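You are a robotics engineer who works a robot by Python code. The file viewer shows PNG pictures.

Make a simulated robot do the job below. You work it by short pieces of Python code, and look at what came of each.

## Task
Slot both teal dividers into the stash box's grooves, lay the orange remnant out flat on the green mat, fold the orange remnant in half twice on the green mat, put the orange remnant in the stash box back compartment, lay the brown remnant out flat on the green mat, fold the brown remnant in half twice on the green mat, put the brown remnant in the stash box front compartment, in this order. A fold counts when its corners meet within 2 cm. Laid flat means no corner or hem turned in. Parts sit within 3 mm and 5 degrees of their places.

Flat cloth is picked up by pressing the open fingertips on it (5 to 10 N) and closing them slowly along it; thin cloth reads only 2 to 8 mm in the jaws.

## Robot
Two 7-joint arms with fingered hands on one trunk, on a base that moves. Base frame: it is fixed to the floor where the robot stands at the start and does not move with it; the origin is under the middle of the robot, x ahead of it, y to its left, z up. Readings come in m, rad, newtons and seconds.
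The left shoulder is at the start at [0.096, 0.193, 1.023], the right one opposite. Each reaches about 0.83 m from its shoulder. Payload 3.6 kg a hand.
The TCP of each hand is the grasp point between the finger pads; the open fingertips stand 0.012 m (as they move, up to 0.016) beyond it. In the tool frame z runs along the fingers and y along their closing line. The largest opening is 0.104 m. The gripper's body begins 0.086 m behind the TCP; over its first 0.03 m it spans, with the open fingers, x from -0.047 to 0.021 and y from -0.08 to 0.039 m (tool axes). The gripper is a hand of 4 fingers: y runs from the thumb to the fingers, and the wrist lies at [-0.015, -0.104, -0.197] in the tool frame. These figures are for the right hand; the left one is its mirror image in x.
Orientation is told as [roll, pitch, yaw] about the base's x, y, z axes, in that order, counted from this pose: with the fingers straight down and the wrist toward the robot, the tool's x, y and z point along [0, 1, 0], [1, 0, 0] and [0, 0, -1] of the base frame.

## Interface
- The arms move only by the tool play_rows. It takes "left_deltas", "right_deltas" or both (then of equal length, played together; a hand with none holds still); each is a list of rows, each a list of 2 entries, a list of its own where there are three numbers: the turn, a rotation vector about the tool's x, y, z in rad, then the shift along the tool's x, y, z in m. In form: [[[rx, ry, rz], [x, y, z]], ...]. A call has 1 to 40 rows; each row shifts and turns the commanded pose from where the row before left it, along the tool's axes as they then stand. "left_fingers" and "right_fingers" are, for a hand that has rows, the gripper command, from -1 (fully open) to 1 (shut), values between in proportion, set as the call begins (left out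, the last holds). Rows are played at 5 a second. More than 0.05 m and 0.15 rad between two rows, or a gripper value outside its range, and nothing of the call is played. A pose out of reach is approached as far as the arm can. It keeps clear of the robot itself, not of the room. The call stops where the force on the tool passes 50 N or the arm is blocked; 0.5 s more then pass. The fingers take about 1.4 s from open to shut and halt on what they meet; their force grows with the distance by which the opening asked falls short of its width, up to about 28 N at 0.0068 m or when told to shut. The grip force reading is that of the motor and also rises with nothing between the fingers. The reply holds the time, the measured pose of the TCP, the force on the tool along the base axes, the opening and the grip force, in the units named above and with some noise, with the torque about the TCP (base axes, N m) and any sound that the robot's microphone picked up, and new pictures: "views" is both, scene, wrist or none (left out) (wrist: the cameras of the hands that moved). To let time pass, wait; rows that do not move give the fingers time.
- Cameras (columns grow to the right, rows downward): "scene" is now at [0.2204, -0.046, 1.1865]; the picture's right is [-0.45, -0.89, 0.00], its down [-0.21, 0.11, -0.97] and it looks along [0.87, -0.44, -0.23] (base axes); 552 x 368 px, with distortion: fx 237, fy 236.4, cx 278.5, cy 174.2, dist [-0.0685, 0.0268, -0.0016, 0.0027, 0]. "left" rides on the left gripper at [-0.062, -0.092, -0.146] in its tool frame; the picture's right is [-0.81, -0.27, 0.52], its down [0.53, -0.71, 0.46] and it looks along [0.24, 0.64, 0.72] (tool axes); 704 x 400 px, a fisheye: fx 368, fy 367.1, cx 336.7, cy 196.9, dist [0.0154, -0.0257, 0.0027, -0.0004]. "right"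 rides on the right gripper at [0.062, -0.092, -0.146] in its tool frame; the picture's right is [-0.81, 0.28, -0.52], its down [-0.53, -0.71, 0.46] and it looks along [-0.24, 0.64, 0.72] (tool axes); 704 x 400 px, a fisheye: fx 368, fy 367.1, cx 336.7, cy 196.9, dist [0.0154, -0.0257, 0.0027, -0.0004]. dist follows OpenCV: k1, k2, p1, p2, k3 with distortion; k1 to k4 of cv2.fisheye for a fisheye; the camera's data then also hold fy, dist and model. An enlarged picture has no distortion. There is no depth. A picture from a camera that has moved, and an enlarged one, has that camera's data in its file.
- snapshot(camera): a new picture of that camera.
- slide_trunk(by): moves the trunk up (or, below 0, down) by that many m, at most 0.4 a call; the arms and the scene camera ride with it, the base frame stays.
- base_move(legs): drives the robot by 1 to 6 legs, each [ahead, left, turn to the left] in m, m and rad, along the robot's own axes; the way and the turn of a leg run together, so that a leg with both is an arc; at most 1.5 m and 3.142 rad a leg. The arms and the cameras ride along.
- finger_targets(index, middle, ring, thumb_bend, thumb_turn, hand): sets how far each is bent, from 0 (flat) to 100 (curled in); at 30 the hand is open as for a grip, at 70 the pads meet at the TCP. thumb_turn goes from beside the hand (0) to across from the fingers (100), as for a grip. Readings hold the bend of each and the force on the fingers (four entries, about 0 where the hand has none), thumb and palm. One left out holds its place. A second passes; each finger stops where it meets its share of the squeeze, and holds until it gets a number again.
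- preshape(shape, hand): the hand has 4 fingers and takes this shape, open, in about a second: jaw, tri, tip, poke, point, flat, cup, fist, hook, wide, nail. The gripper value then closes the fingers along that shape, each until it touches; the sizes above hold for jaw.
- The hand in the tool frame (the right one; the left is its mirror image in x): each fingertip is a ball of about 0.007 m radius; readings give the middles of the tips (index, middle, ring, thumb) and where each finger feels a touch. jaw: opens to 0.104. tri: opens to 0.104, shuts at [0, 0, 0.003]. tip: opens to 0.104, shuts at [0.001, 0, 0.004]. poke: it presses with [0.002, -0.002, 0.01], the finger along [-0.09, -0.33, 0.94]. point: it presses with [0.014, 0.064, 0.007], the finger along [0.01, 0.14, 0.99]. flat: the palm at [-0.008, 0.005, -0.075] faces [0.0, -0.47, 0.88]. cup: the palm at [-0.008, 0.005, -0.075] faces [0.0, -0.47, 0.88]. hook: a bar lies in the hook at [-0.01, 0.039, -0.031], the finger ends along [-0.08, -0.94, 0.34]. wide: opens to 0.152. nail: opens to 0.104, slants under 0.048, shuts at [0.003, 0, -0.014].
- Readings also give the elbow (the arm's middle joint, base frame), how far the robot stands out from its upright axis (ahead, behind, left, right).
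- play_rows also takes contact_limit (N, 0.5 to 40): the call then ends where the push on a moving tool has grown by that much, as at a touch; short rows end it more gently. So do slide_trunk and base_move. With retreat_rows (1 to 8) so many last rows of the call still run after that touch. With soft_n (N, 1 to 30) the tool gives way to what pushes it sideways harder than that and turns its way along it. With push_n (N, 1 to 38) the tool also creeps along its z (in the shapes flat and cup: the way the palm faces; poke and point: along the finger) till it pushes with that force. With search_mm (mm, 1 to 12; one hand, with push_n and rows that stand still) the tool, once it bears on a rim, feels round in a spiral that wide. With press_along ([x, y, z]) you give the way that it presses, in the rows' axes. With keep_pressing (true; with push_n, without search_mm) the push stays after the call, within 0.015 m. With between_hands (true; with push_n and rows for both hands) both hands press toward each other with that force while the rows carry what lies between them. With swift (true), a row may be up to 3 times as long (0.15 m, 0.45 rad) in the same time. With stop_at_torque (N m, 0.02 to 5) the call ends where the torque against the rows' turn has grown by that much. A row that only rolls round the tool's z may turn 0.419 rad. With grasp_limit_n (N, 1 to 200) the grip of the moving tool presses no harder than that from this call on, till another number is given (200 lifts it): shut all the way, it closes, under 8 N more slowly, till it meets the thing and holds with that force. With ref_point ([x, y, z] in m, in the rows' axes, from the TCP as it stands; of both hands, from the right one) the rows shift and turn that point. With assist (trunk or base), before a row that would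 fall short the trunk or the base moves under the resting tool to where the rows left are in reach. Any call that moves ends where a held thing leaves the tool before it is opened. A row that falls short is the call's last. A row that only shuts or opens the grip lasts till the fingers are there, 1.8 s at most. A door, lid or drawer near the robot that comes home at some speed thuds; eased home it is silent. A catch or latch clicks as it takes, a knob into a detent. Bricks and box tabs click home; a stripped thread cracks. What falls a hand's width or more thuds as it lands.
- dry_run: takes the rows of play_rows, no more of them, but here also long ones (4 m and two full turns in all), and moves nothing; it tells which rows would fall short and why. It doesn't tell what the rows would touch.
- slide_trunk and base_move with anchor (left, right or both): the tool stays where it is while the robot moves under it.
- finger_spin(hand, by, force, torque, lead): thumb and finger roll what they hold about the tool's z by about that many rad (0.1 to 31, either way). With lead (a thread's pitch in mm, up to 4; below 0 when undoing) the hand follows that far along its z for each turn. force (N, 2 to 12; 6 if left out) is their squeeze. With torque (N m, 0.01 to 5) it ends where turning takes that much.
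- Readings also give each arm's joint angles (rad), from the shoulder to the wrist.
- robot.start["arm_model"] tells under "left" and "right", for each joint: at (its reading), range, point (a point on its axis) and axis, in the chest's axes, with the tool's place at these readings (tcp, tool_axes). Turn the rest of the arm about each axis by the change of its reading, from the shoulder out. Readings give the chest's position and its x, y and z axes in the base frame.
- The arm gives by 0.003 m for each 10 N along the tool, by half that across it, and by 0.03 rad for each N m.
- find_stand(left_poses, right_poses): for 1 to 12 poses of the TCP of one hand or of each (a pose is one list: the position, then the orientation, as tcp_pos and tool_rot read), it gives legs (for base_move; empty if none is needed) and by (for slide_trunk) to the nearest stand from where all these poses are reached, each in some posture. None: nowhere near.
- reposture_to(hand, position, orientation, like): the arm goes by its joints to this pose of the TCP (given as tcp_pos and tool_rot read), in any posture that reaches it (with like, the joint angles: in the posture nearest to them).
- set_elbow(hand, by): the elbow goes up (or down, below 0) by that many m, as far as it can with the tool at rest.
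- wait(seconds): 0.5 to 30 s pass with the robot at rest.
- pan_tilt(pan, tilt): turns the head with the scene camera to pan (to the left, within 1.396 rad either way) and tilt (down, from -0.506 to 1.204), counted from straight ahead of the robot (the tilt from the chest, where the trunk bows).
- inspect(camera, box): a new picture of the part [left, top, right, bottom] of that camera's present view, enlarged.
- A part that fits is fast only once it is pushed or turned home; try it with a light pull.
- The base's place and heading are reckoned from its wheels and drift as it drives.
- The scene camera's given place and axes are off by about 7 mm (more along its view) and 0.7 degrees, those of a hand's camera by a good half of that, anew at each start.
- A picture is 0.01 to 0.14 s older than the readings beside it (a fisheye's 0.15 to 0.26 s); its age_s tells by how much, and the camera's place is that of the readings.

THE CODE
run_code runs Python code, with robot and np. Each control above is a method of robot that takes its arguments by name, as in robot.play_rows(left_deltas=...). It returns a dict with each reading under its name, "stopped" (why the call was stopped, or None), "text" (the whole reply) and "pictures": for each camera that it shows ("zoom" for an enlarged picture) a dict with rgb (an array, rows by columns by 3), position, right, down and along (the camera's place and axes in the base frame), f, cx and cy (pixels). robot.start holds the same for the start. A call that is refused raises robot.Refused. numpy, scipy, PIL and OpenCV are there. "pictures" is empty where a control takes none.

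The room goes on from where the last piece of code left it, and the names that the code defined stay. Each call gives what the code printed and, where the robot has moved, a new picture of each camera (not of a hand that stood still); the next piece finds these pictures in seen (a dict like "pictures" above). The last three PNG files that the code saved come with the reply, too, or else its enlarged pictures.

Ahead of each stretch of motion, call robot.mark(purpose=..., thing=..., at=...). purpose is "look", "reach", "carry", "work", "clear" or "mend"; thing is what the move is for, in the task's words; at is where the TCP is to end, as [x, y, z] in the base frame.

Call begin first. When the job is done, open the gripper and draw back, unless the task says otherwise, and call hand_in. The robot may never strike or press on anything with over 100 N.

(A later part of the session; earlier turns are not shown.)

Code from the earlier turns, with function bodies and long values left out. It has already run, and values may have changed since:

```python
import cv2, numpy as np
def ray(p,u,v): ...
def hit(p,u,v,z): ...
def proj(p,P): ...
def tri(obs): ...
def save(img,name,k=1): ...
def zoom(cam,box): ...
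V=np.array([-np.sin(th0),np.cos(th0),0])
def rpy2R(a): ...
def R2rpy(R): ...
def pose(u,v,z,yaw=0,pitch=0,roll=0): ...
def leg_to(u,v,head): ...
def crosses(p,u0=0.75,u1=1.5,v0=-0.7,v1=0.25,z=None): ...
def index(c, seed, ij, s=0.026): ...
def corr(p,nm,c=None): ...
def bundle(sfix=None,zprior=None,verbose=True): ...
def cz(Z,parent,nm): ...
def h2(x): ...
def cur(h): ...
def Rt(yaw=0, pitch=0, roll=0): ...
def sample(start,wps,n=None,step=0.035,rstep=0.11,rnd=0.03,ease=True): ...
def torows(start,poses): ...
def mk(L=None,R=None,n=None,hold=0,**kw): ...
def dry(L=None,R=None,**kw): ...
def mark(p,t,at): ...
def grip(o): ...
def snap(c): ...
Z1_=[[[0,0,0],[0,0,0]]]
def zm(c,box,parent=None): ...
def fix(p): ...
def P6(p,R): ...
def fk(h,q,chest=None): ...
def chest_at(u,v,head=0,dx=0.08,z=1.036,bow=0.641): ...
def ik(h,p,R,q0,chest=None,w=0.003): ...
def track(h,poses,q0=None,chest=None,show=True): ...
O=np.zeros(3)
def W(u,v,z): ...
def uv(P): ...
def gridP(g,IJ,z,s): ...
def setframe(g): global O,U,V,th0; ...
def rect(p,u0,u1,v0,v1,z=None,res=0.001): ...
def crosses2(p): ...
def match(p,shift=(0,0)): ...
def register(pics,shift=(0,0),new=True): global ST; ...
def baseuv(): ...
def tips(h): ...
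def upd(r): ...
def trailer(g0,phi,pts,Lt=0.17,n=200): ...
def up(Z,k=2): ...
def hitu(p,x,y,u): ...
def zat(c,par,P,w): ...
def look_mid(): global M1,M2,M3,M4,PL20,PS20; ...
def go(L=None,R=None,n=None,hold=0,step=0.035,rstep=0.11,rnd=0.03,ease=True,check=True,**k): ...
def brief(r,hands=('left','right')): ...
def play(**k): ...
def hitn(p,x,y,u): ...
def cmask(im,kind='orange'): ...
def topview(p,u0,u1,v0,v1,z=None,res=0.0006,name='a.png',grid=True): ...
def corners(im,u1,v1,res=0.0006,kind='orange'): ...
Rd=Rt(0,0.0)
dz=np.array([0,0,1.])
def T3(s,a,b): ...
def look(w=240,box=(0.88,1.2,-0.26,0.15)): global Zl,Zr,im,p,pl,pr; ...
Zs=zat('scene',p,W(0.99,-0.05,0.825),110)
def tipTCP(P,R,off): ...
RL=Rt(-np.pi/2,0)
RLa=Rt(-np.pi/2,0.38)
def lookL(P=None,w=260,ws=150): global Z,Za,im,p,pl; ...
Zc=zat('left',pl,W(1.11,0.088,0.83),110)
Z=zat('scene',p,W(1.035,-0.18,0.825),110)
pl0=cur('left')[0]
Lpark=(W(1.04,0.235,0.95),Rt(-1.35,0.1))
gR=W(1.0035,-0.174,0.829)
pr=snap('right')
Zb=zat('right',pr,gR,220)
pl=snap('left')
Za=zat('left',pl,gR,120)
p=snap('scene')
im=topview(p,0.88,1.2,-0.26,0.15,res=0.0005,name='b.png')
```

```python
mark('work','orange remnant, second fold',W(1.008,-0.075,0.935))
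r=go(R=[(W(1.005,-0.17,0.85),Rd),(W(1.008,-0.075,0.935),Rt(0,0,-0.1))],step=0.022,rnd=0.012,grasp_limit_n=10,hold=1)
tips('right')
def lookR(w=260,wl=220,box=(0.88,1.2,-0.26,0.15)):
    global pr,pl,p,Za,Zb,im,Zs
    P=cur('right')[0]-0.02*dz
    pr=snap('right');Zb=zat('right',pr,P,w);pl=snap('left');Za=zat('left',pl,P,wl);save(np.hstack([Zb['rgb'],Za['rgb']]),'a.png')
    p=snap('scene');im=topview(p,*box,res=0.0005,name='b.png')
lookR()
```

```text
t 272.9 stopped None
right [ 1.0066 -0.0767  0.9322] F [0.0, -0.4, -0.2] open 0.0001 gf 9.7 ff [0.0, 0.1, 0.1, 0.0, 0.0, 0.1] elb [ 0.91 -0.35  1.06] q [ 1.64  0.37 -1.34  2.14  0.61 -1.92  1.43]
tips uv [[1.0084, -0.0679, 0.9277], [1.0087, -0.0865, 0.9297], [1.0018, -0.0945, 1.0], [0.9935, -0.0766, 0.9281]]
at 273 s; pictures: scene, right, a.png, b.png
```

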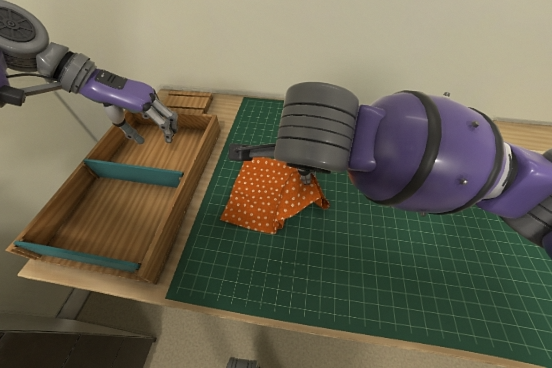

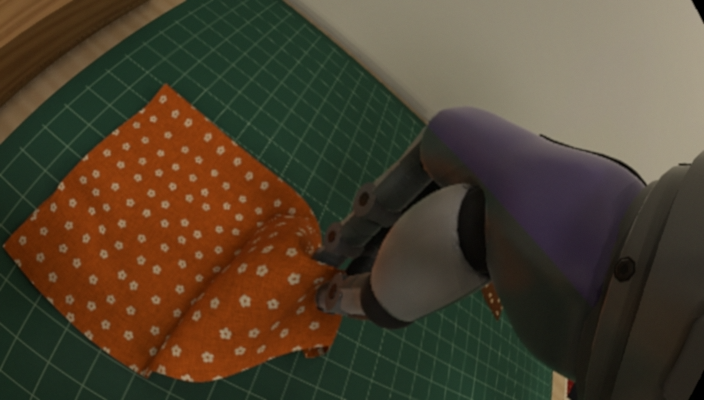

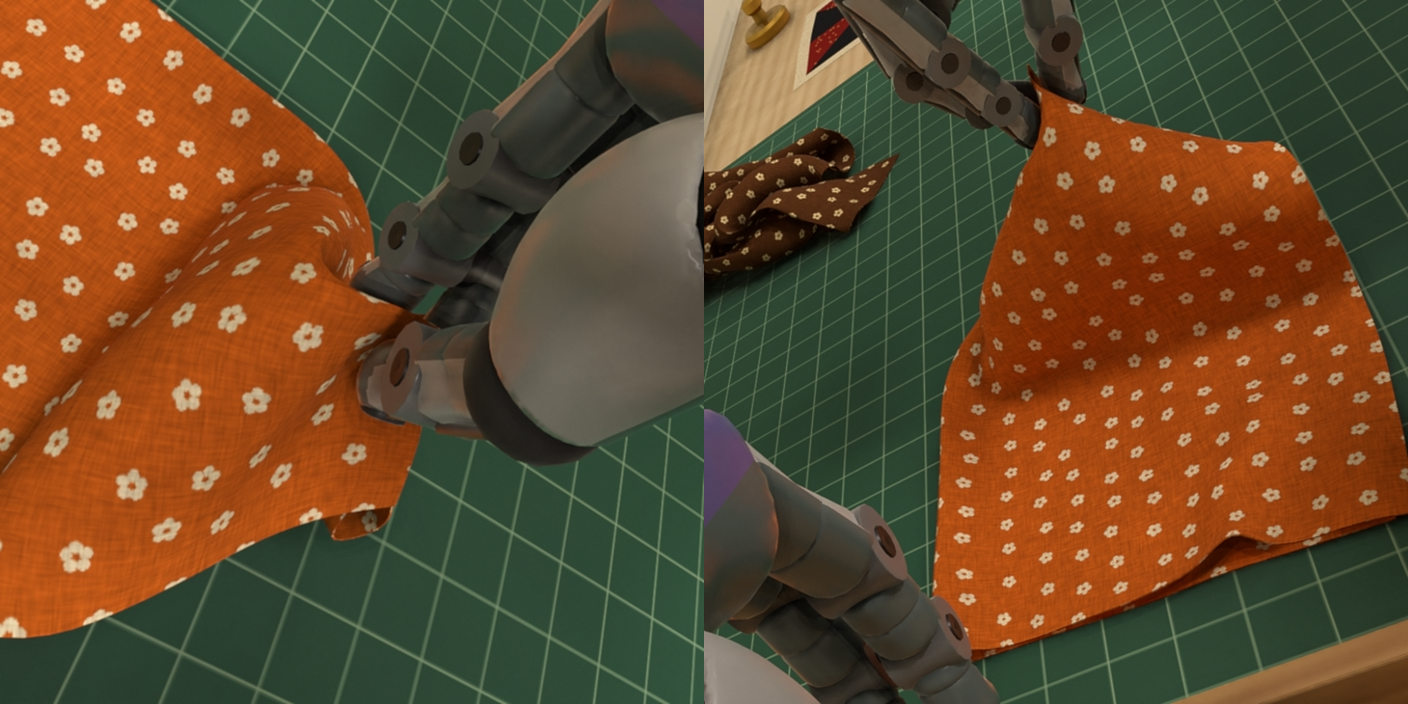

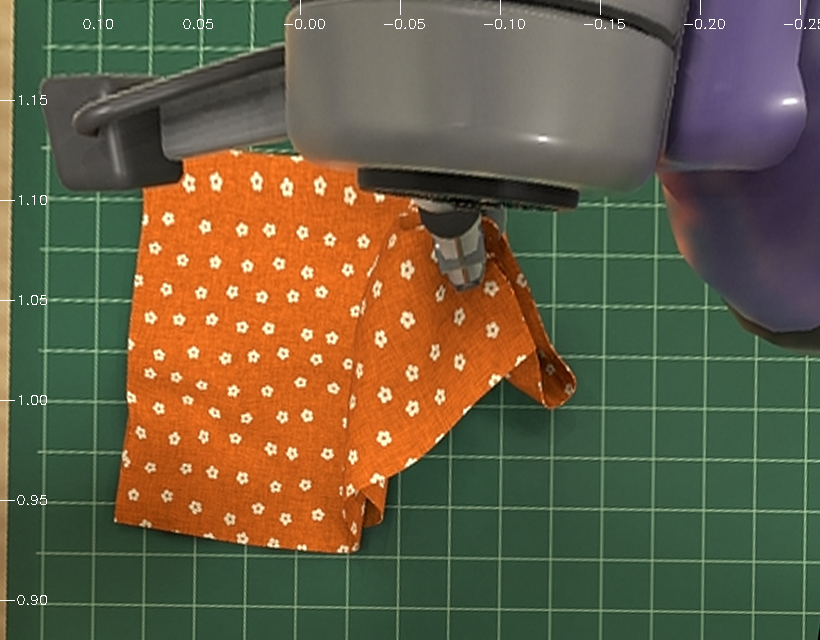

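```python
Zs=zat('scene',p,W(1.0,-0.08,0.87),130);save(Zs['rgb'],'c.png',2)
for y_,p_ in[(0.5,0.5),(0.8,0.5),(0.8,0.8)]:
    Rx=Rt(y_,p_,0)
    dry(R=[(W(1.012,-0.035,0.95),Rx),(W(1.012,0.045,0.87),Rx),(W(1.012,0.07,0.845),Rt(y_*0.5,0.2))])
```

```text
every row is in reach
right fingertips at the last pose, as now bent (base frame): [[0.894, -0.48, 0.841], [0.888, -0.497, 0.841], [0.863, -0.506, 0.909], [0.877, -0.484, 0.838]]
every row is in reach
right fingertips at the last pose, as now bent (base frame): [[0.892, -0.48, 0.841], [0.889, -0.497, 0.841], [0.866, -0.509, 0.909], [0.876, -0.486, 0.838]]
every row is in reach
right fingertips at the last pose, as now bent (base frame): [[0.893, -0.48, 0.841], [0.89, -0.497, 0.841], [0.866, -0.51, 0.908], [0.877, -0.486, 0.838]]
at 273 s; pictures: scene, c.png
```

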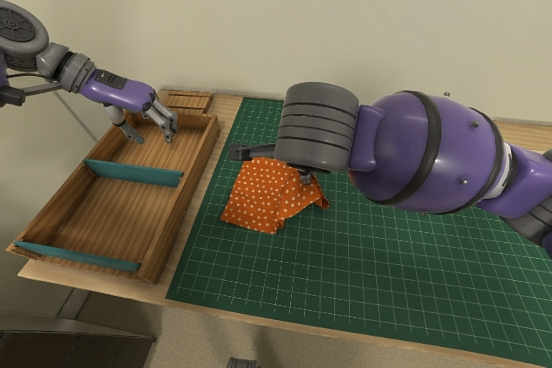

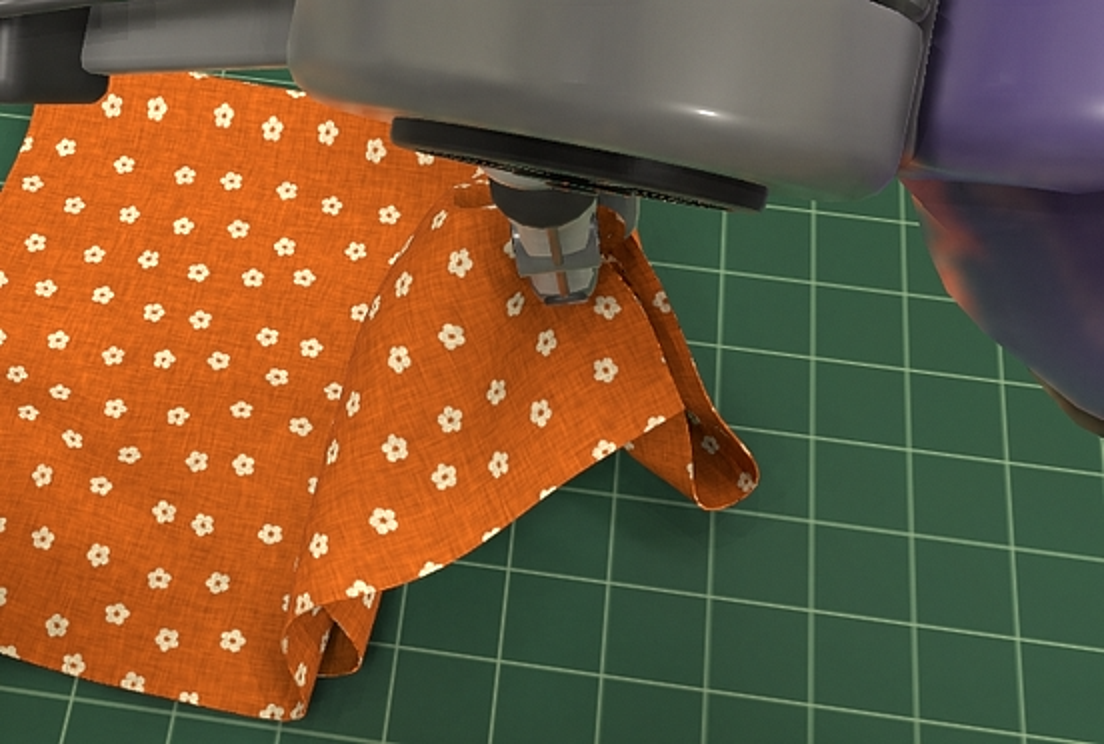

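```python
eR=W(1.006,0.066,0.85)
mark('work','orange remnant, second fold',eR)
r=go(R=[(W(1.010,-0.035,0.943),Rt(0.2,0.15,-0.15)),(W(1.008,0.04,0.88),Rt(0.2,0.2,-0.3)),(eR,Rt(0.1,0.1,-0.35))],step=0.022,rnd=0.015,hold=1)
tips('right')
lookR(300,260)
```

```text
t 275.7 stopped None
right [1.0058 0.0679 0.8498] F [0.1, -0.2, 0.5] open 0.0001 gf 10.4 ff [0.0, 0.0, 0.0, 0.1, 0.0, 0.0] elb [ 0.9  -0.18  1.04] q [ 1.58 -0.19 -1.64  1.53  0.34 -1.89  1.39]
tips uv [[1.0075, 0.0755, 0.8435], [1.0089, 0.058, 0.85], [0.9934, 0.0662, 0.919], [0.9933, 0.0657, 0.8444]]
at 276 s; pictures: scene, right, a.png, b.png
```

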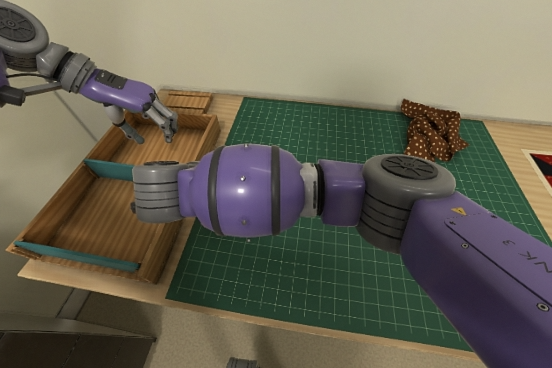

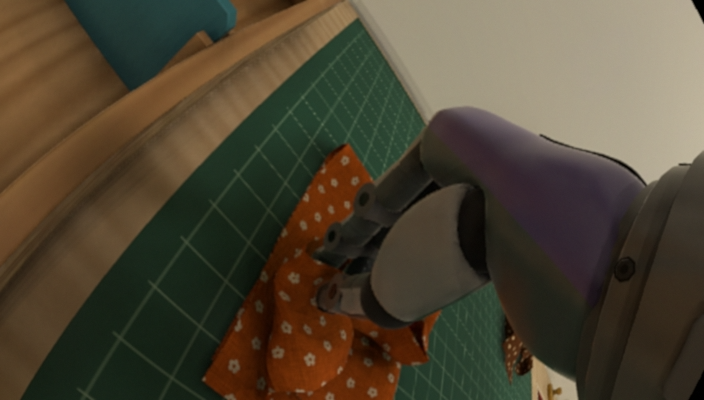

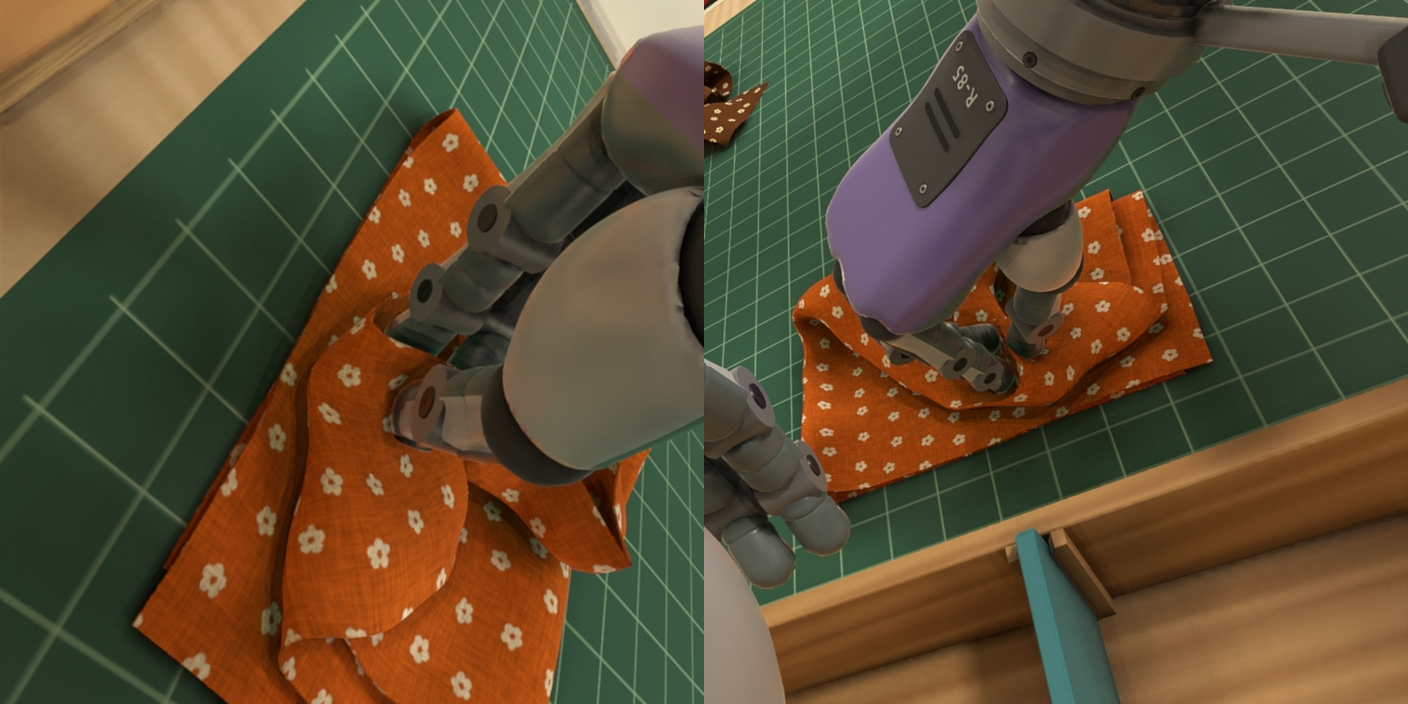

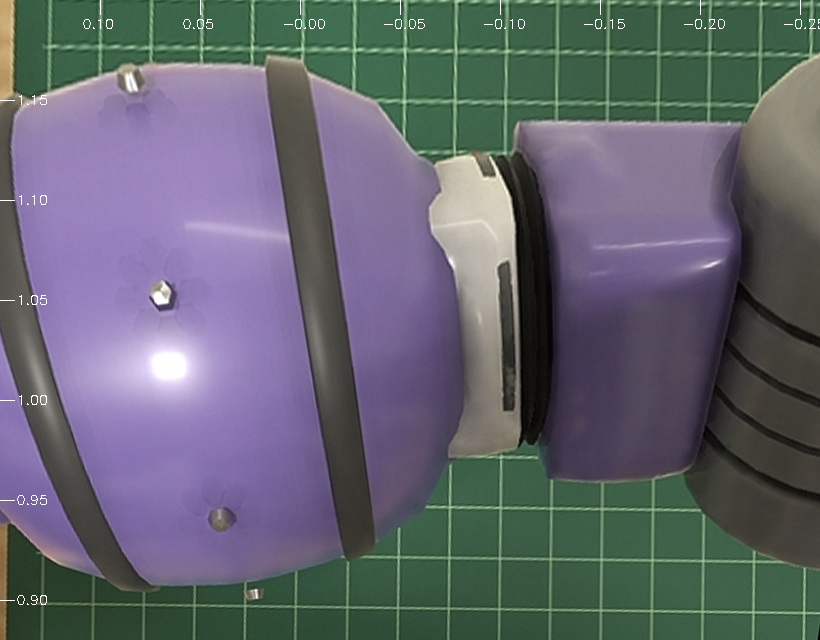

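```python
Za2=zat('left',pl,W(1.02,0.02,0.83),190);Zb2=zat('right',pr,W(0.98,0.03,0.83),260)
save(np.hstack([Za2['rgb'],Zb2['rgb']]),'a.png')
for n,(x,y,z) in dict(NLtop=(1211,362,.823),foldN1=(1143,192,.828),foldN2=(1110,190,.828),foldF=(796,320,.835),FL=(835,500,.83),roll=(1000,405,.83)).items(): print(n,uv(hit(Za,x-704,y,z)).round(4))
for n,(x,y,z) in dict(NLtop=(133,625,.823),NLbot=(165,570,.821),FL=(455,109,.835),C=(630,565,.845),N=(380,635,.845)).items(): print(n,uv(hit(Zb,x,y,z)).round(4))
```

```text
NLtop [0.9291 0.0957 0.823 ]
foldN1 [ 0.9224 -0.0121  0.828 ]
foldN2 [ 0.9344 -0.0249  0.828 ]
foldF [ 1.1104 -0.0404  0.835 ]
FL [1.0962 0.0937 0.83  ]
roll [1.011  0.0792 0.83  ]
NLtop [0.9283 0.0904 0.823 ]
NLbot [0.9392 0.0888 0.821 ]
FL [1.115  0.0802 0.835 ]
C [ 1.0124 -0.0503  0.845 ]
N [0.9436 0.0526 0.845 ]
at 276 s; pictures: a.png
```

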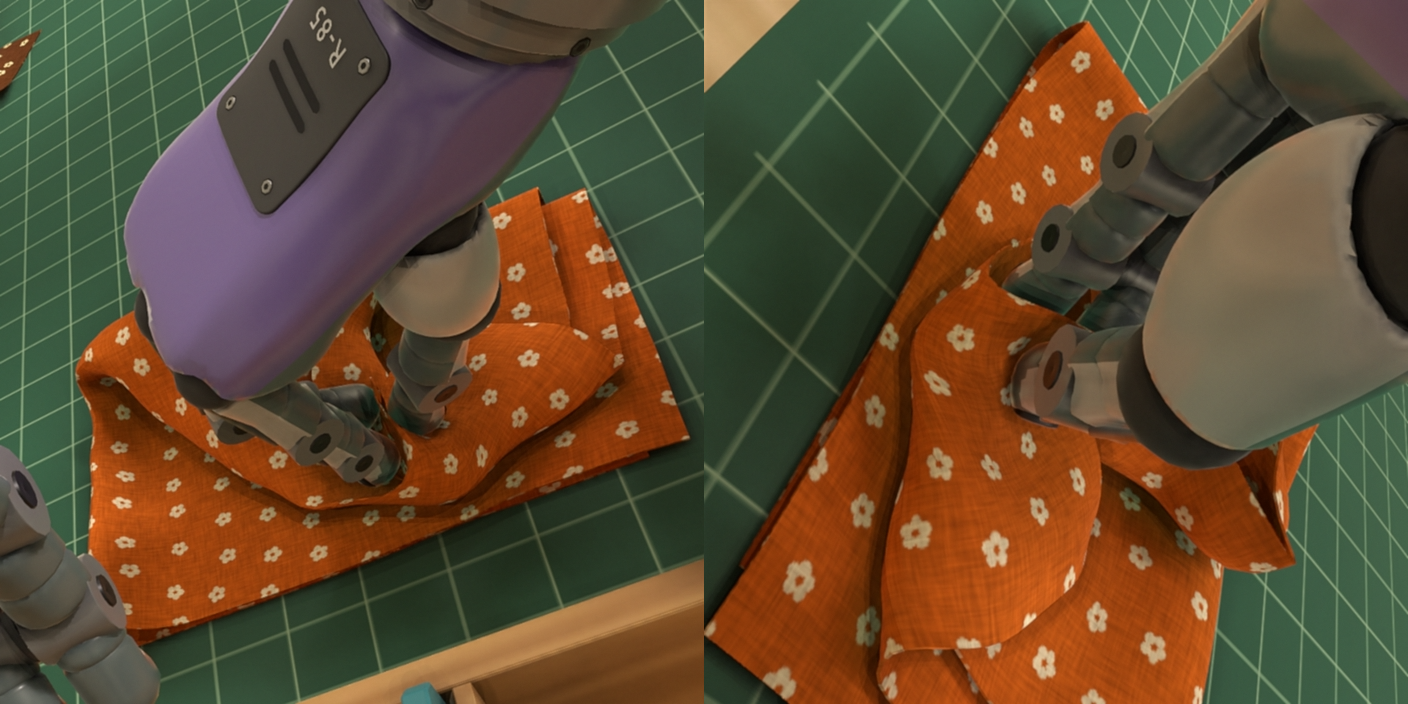

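```python
pr0,Rr0=cur('right')
mark('mend','orange remnant, second fold',W(1.0,-0.12,0.93))
r=play(right_deltas=Z1_*2,right_fingers=grip(0.036))
r=go(R=[(pr0+0.05*dz,Rt(0.05,0.05,-0.2)),(W(1.0,-0.13,0.92),Rt(0,0,0))],rnd=0.02)
pr=snap('right');Zb=zat('right',pr,W(1.02,0.01,0.83),300);pl=snap('left');Za=zat('left',pl,W(1.02,0.02,0.83),200);save(np.hstack([Zb['rgb'],Za['rgb']]),'a.png')
p=snap('scene');im=topview(p,0.88,1.2,-0.26,0.15,res=0.0005,name='b.png')
```

```text
t 277.1 stopped None
right [1.0056 0.0676 0.8495] F [0.4, -0.5, -0.2] open 0.0356 gf 0.0 ff [0.0, 0.1, 0.0, 0.0, 0.0, 0.1] elb [ 0.9  -0.18  1.04] q [ 1.58 -0.18 -1.64  1.54  0.34 -1.88  1.39]
t 279.4 stopped None
right [ 1.0002 -0.1295  0.9202] F [-1.1, -0.3, 0.0] open 0.0356 gf 0.1 ff [0.0, 0.0, 0.0, 0.0, 0.0, 0.0] elb [ 0.88 -0.43  1.09] q [ 1.72  0.65 -1.46  2.29  0.66 -1.68  1.53]
at 279 s; pictures: scene, right, a.png, b.png
```

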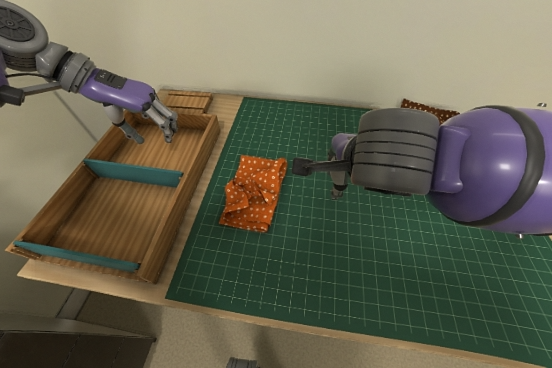

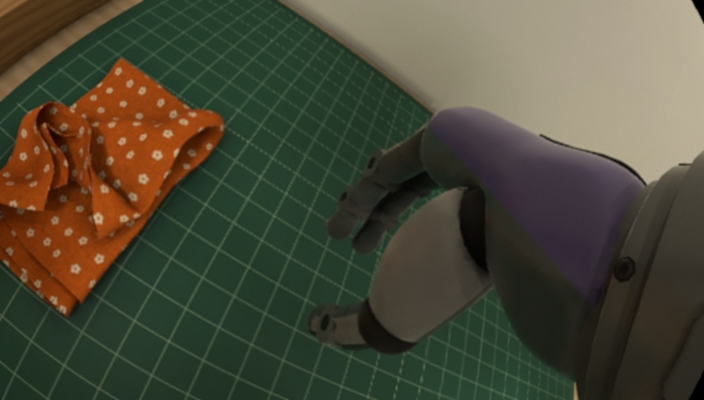

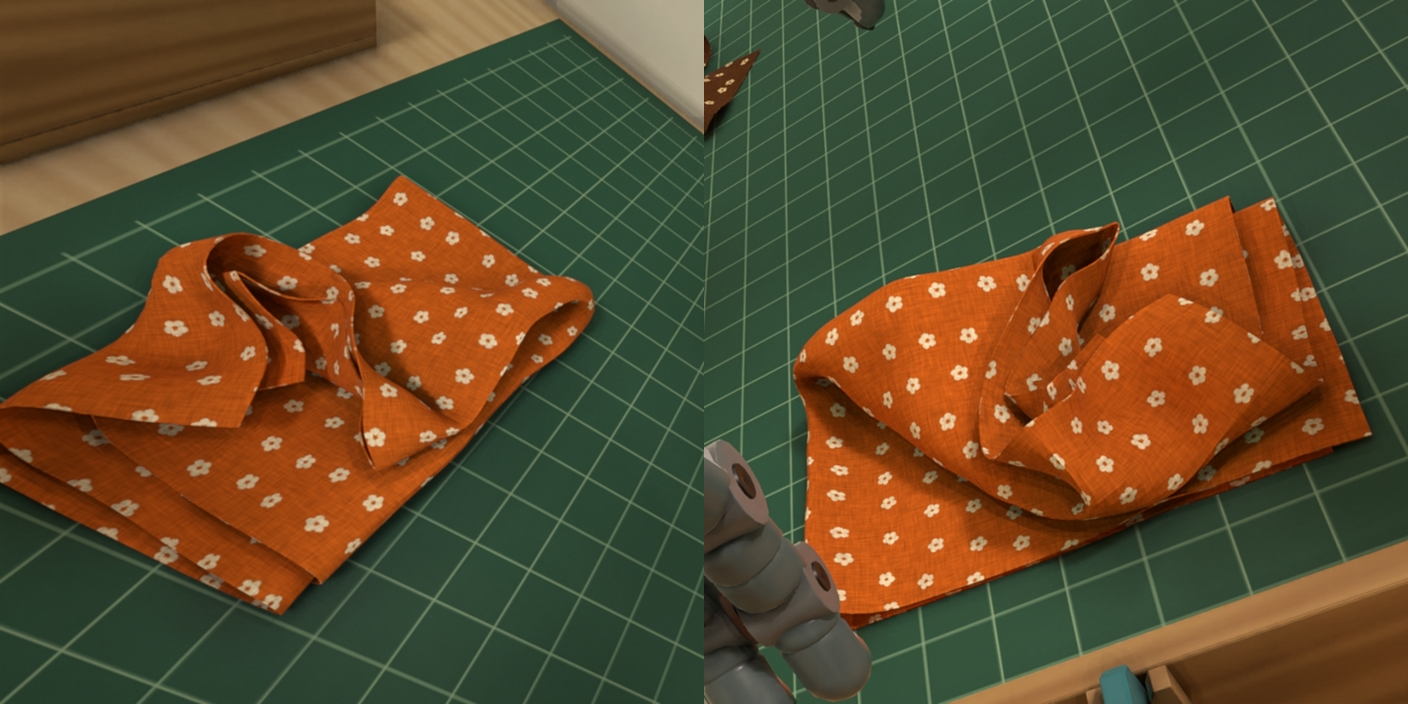

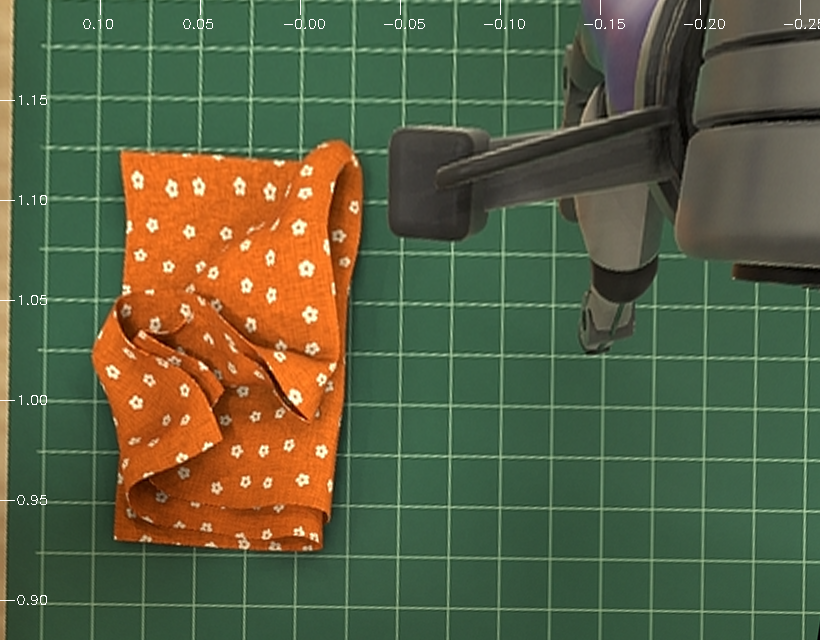

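```python
Zs=zat('scene',p,W(1.03,0.03,0.83),110);save(Zs['rgb'],'c.png',2)
Zb=zat('right',pr,W(1.01,0.0,0.84),140);Za=zat('left',pl,W(1.01,0.0,0.84),100);save(np.hstack([Zb['rgb'],Za['rgb']]),'a.png')
```

```text
at 279 s; pictures: c.png, a.png
```

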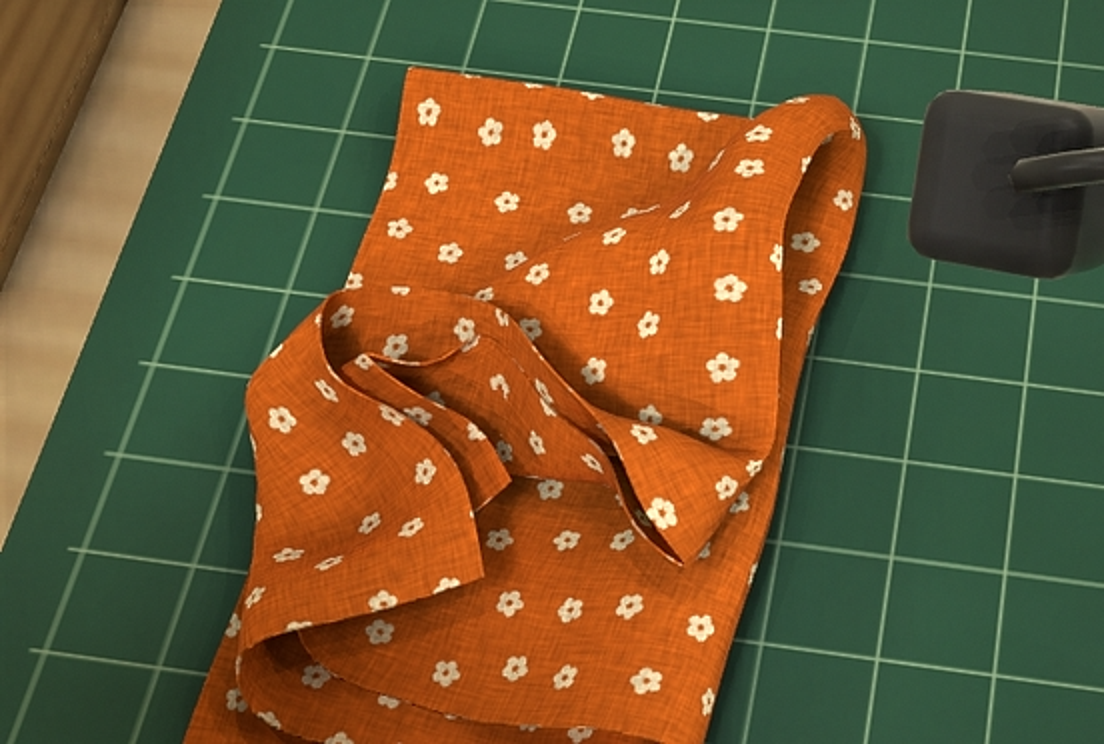

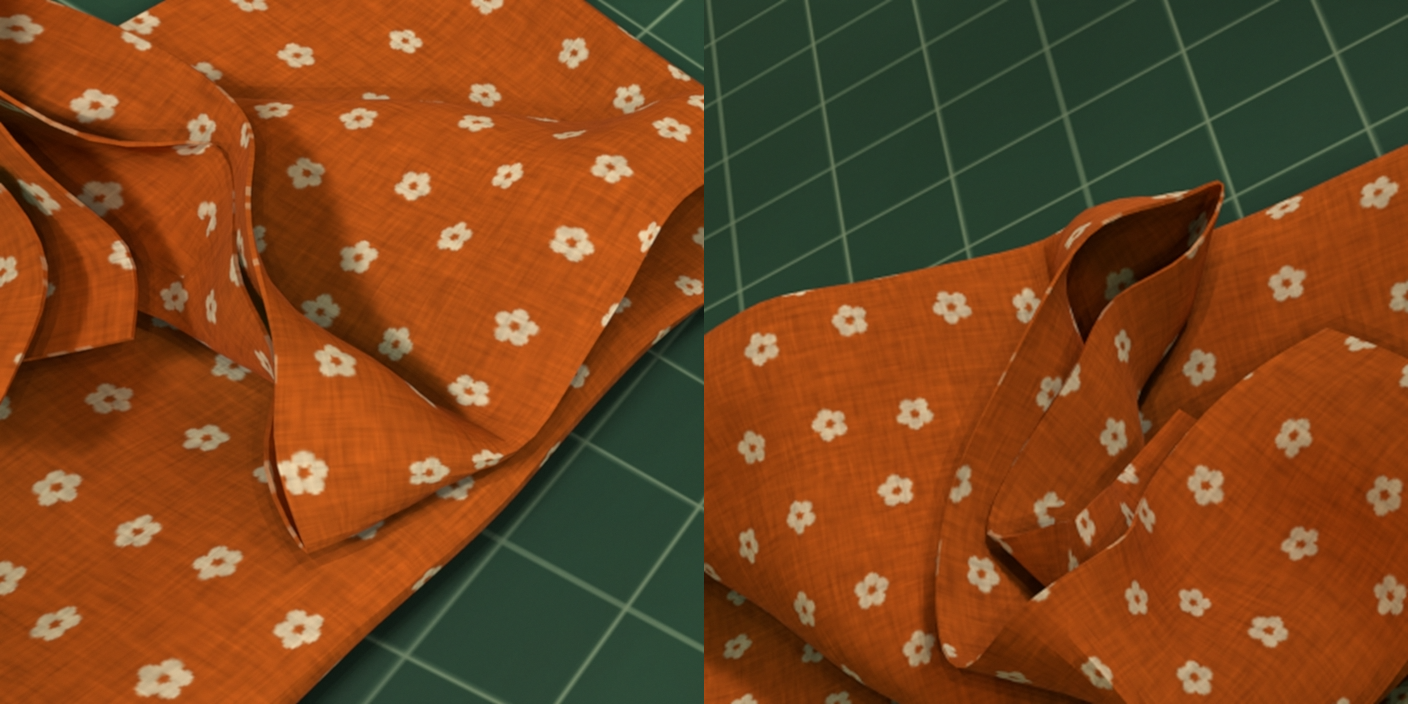

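```python
def T2(s,b): 
    X,e=tri([(Zs,h2(s[0]),h2(s[1])),(Zb,*b)]);return uv(X).round(4),e
X,e=tri([(Zs,h2(682),h2(566)),(Zb,305,550),(Za,1222-704,183)]);print('C',uv(X),e)
for n,s,b in[('f1',(663,513),(303,472)),('f2',(643,433),(335,360)),('f3',(727,487),(429,471)),('f4',(756,466),(487,460)),('w1',(716,427),(469,391)),('w2',(722,367),(515,327)),('w3',(731,288),(572,243)),('s1',(567,539),(138,530)),('N',(511,482),(134,339))]:
    print(n,T2(s,b))
print('FL',uv(hit(Zs,h2(409),h2(67),0.834)))
```

```text
C [ 0.9706 -0.0097  0.8517] [0.0022, 0.0021, 0.0003]
f1 (array([ 0.978 , -0.0045,  0.8601]), [0.0017, 0.0017])
f2 (array([0.9948, 0.0028, 0.8628]), [0.0016, 0.0016])
f3 (array([ 0.9893, -0.0162,  0.8546]), [0.0019, 0.0019])
f4 (array([ 0.9961, -0.0214,  0.8532]), [0.002, 0.002])
w1 (array([ 1.0085, -0.0105,  0.8467]), [0.0019, 0.0019])
w2 (array([ 1.0231, -0.0094,  0.8484]), [0.0018, 0.0018])
w3 (array([ 1.0421, -0.008 ,  0.8523]), [0.0013, 0.0013])
s1 (array([0.9608, 0.0075, 0.8692]), [0.007, 0.007])
N (array([0.99  , 0.0317, 0.8445]), [0.0016, 0.0016])
FL [1.1136 0.0854 0.834 ]
at 279 s; pictures: none, as the robot has not moved
```

```python
RR=Rt(np.pi/2,0)
gC=W(0.988,-0.005,0.858)
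dry(R=[(gC+0.05*dz,RR),(gC,RR),(W(0.955,-0.06,0.89),RR),(W(0.945,0.03,1.03),RR),(W(0.945,0.06,1.0),RR),(W(0.945,-0.15,0.84),RR)],
    L=[(W(1.08,0.22,0.95),Rt(-0.8,0)),(W(1.10,0.2,0.95),Rt(-0.6,0)),(W(1.106,0.06,0.83),Rd),(W(1.175,0.03,1.03),RL),(W(1.175,0.06,1.0),RL),(W(1.175,-0.15,0.84),RL)],step=0.06,rstep=0.2)
mark('mend','orange remnant, crease end',gC)
r=go(R=[(gC+0.05*dz-0.02*V,Rt(1.3,0)),(gC+0.022*dz,RR)],L=[(W(1.10,0.19,0.94),Rt(-0.5,0))],right_fingers=grip(0.046),left_fingers=grip(0.032),rnd=0.015)
tips('right')
pr=snap('right');Zb=zat('right',pr,gC,170);p=snap('scene');Zs=zat('scene',p,gC,90);save(Zb['rgb'],'a.png');save(Zs['rgb'],'b.png',2)
```

```text
every row is in reach
left fingertips at the last pose, as now bent (base frame): [[0.883, -0.783, 0.837], [0.897, -0.793, 0.837], [0.931, -0.77, 0.897], [0.922, -0.736, 0.838]]
right fingertips at the last pose, as now bent (base frame): [[0.718, -0.613, 0.837], [0.732, -0.622, 0.837], [0.73, -0.659, 0.896], [0.698, -0.661, 0.838]]
t 283.5 stopped None
left [1.0992 0.1897 0.9402] F [-0.4, 0.8, -0.2] open 0.0325 gf 0.0 ff [0.0, 0.1, 0.1, 0.1, 0.1, 0.0] elb [0.77 0.4  1.13] q [ 1.59  1.19 -1.13  1.85  1.32 -0.98  0.17]
right [ 0.9903 -0.0045  0.8823] F [-0.4, -0.8, 0.2] open 0.0444 gf 0.0 ff [0.0, 0.1, 0.0, 0.0, 0.0, 0.0] elb [ 0.91 -0.38  1.1 ] q [ 1.79  0.46 -1.57  1.79  1.51 -0.89 -0.31]
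tips uv [[0.9816, 0.0253, 0.878], [0.9984, 0.0252, 0.8783], [1.0156, -0.0116, 0.9376], [0.9894, -0.0355, 0.8792]]
at 283 s; pictures: scene, right, left, a.png, b.png
```

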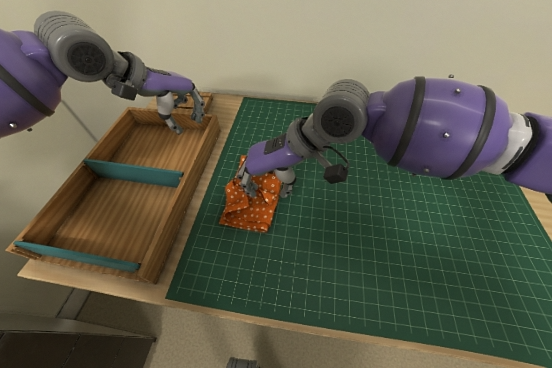

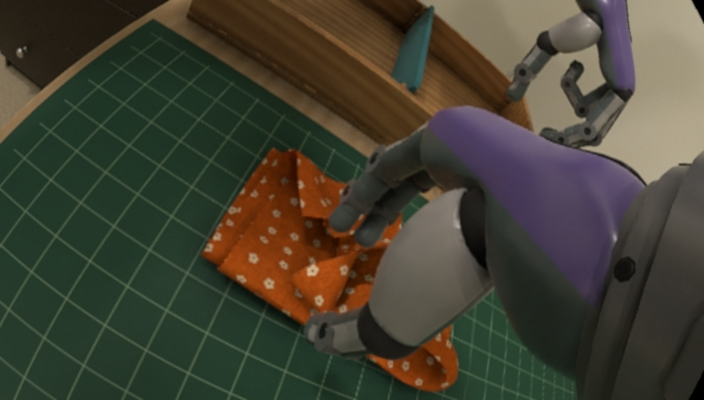

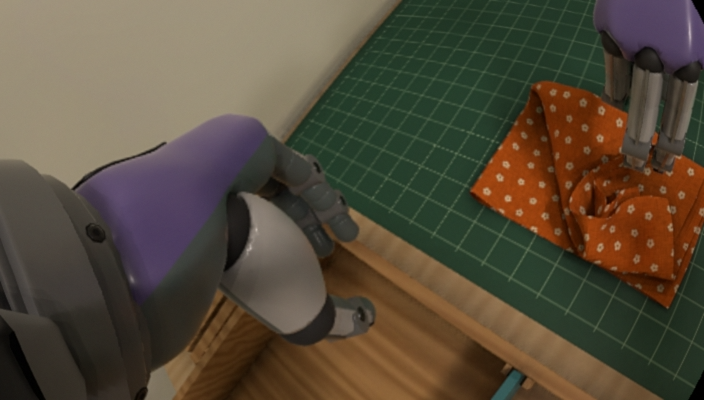

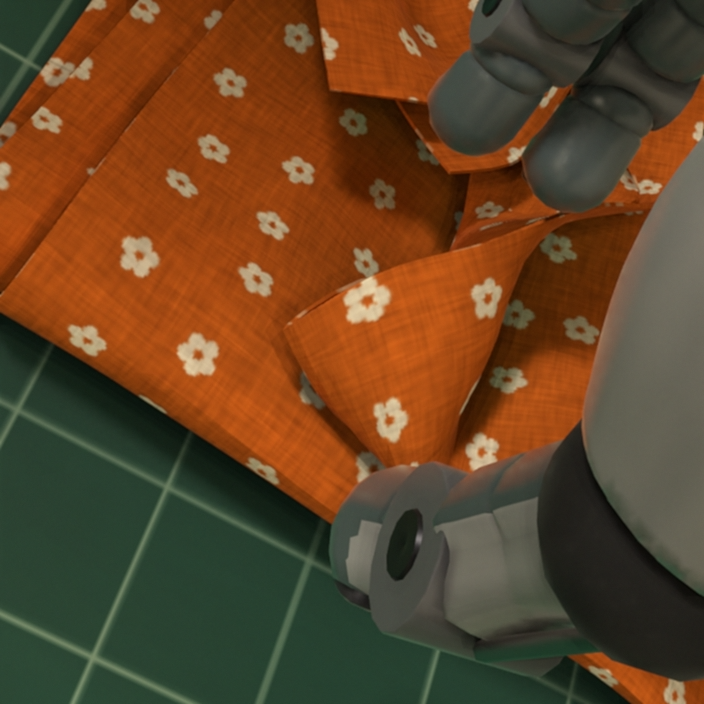

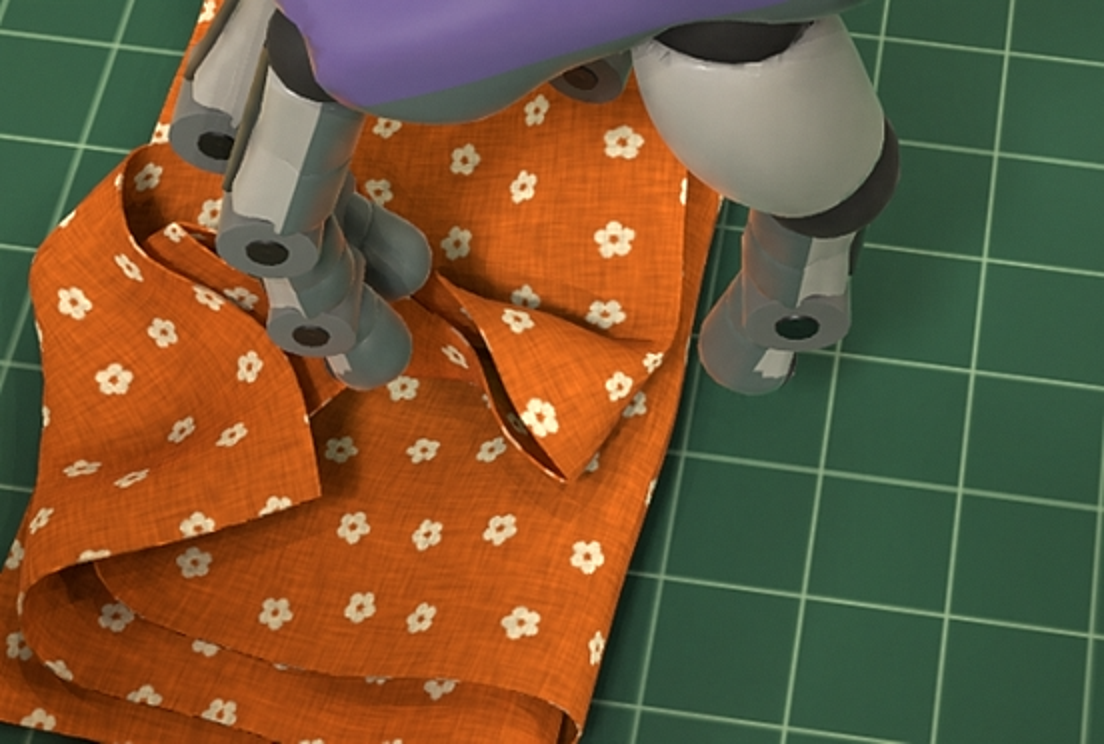

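```python
for n,s,b in[('C',(565,483),(286,325)),('f1',(540,417),(367,300)),('f2',(517,320),(486,298)),('f3',(619,385),(390,420)),('E',(440,271),(553,213))]:
    print(n,T2(s,b))
```

```text
C (array([ 0.9787, -0.0059,  0.8441]), [0.0026, 0.0026])
f1 (array([ 0.9857, -0.0009,  0.8537]), [0.0027, 0.0027])
f2 (array([1.0001, 0.005 , 0.8615]), [0.0029, 0.0029])
f3 (array([ 0.9977, -0.0127,  0.8475]), [0.0027, 0.0027])
E (array([1.0024, 0.0181, 0.8707]), [0.003, 0.003])
at 283 s; pictures: none, as the robot has not moved
```

```python
gC=W(0.987,-0.003,0.8545)
mark('mend','orange remnant, crease end',gC)
r=go(R=[(gC+0.012*dz+0.002*V,RR),(gC,RR)],n=3,rnd=0.002)
r=play(right_deltas=Z1_*6,right_fingers=1,grasp_limit_n=7)
tips('right')
pr=snap('right');Zb=zat('right',pr,gC,170);p=snap('scene');Zs=zat('scene',p,gC,90);save(Zb['rgb'],'a.png');save(Zs['rgb'],'b.png',2)
```

```text
t 284.6 stopped None
right [ 0.9853 -0.0028  0.8523] F [-0.4, -0.7, 0.3] open 0.0444 gf 0.2 ff [0.0, 0.0, 0.1, 0.0, 0.0, 0.1] elb [ 0.9  -0.38  1.09] q [ 1.74  0.46 -1.59  1.77  1.46 -0.85 -0.33]
t 287.6 stopped None
right [ 0.9855 -0.0029  0.8525] F [0.4, 0.0, 0.2] open 0.0 gf 7.4 ff [0.0, 0.0, 0.1, 0.1, 0.0, 0.0] elb [ 0.9  -0.38  1.09] q [ 1.74  0.46 -1.59  1.77  1.46 -0.85 -0.33]
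tips uv [[0.975, -0.0014, 0.8483], [0.9933, 0.0006, 0.8473], [1.0111, -0.01, 0.9146], [0.9861, -0.0107, 0.8486]]
at 288 s; pictures: scene, right, a.png, b.png
```

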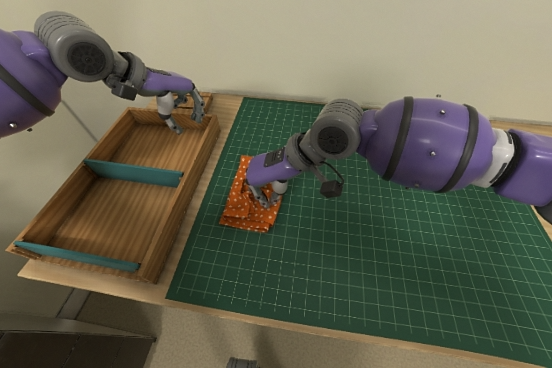

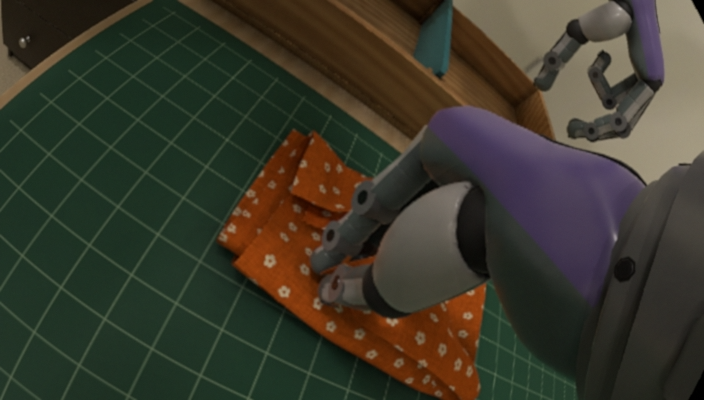

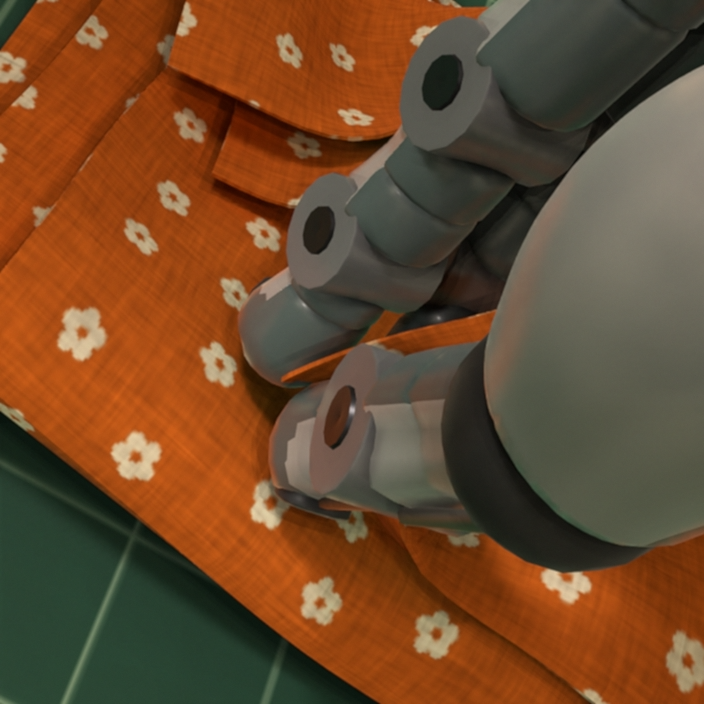

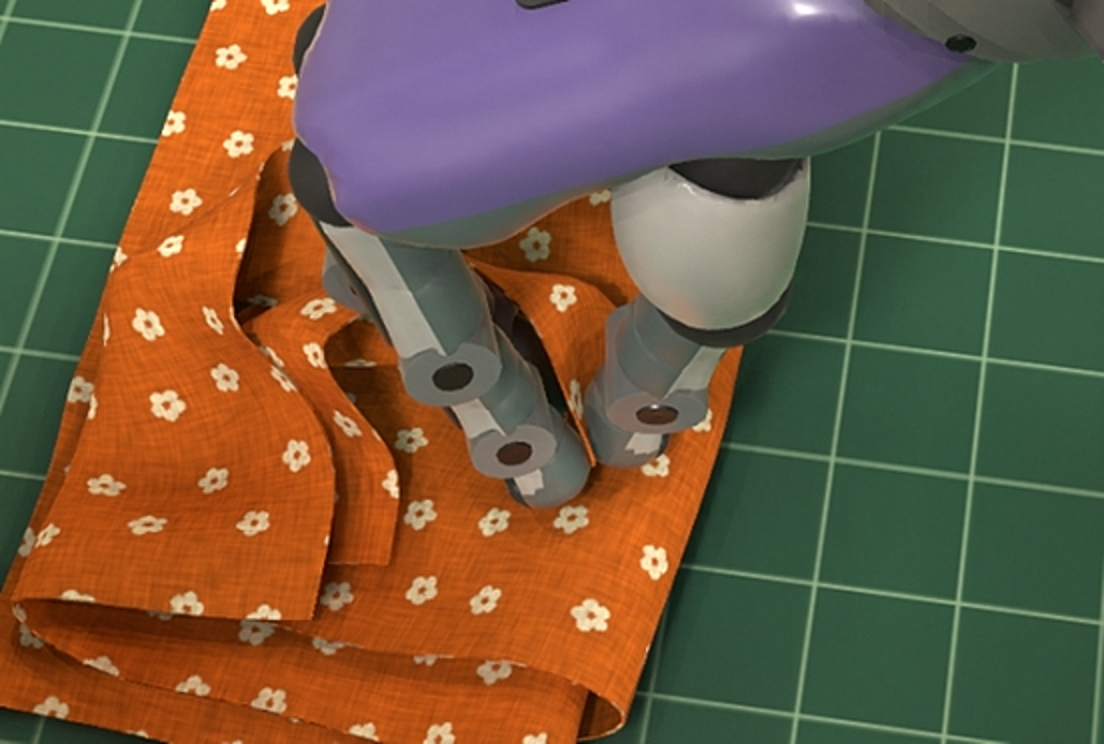

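```python
Rf=Rt(-0.15,0)
gF=W(1.106,0.062,0.831)
mark('mend','orange remnant, crease ends',gF)
r=go(R=[(W(0.99,-0.02,0.885),RR),(W(1.02,-0.105,0.89),RR)],L=[(W(1.105,0.12,0.92),Rt(-0.3,0)),(gF+0.025*dz,Rf)],grasp_limit_n=14,rnd=0.015,step=0.025)
tips('left')
pl=snap('left');Za=zat('left',pl,gF,200);pr=snap('right');Zb=zat('right',pr,W(1.03,-0.03,0.85),330);save(np.hstack([Za['rgb'],Zb['rgb']]),'a.png')
p=snap('scene');Zs=zat('scene',p,W(1.04,0.0,0.84),150);save(Zs['rgb'],'b.png',2)
```

```text
t 289.6 stopped None
left [1.105  0.0622 0.856 ] F [0.2, -0.8, -0.3] open 0.0325 gf 0.0 ff [0.1, 0.1, 0.0, 0.0, 0.2, 0.0] elb [0.84 0.33 1.07] q [ 1.5   0.82 -1.29  1.91  0.66 -1.19  1.  ]
right [ 1.0209 -0.1053  0.8897] F [0.1, -0.4, -0.6] open 0.0 gf 14.2 ff [0.0, 0.0, 0.1, 0.0, 0.0, 0.1] elb [ 0.87 -0.45  1.11] q [ 1.77  0.7  -1.49  1.79  1.7  -0.97 -0.62]
tips uv [[1.1262, 0.0514, 0.8527], [1.1291, 0.0675, 0.8514], [1.1023, 0.0878, 0.9116], [1.0823, 0.0656, 0.8533]]
at 290 s; pictures: scene, right, left, a.png, b.png
```

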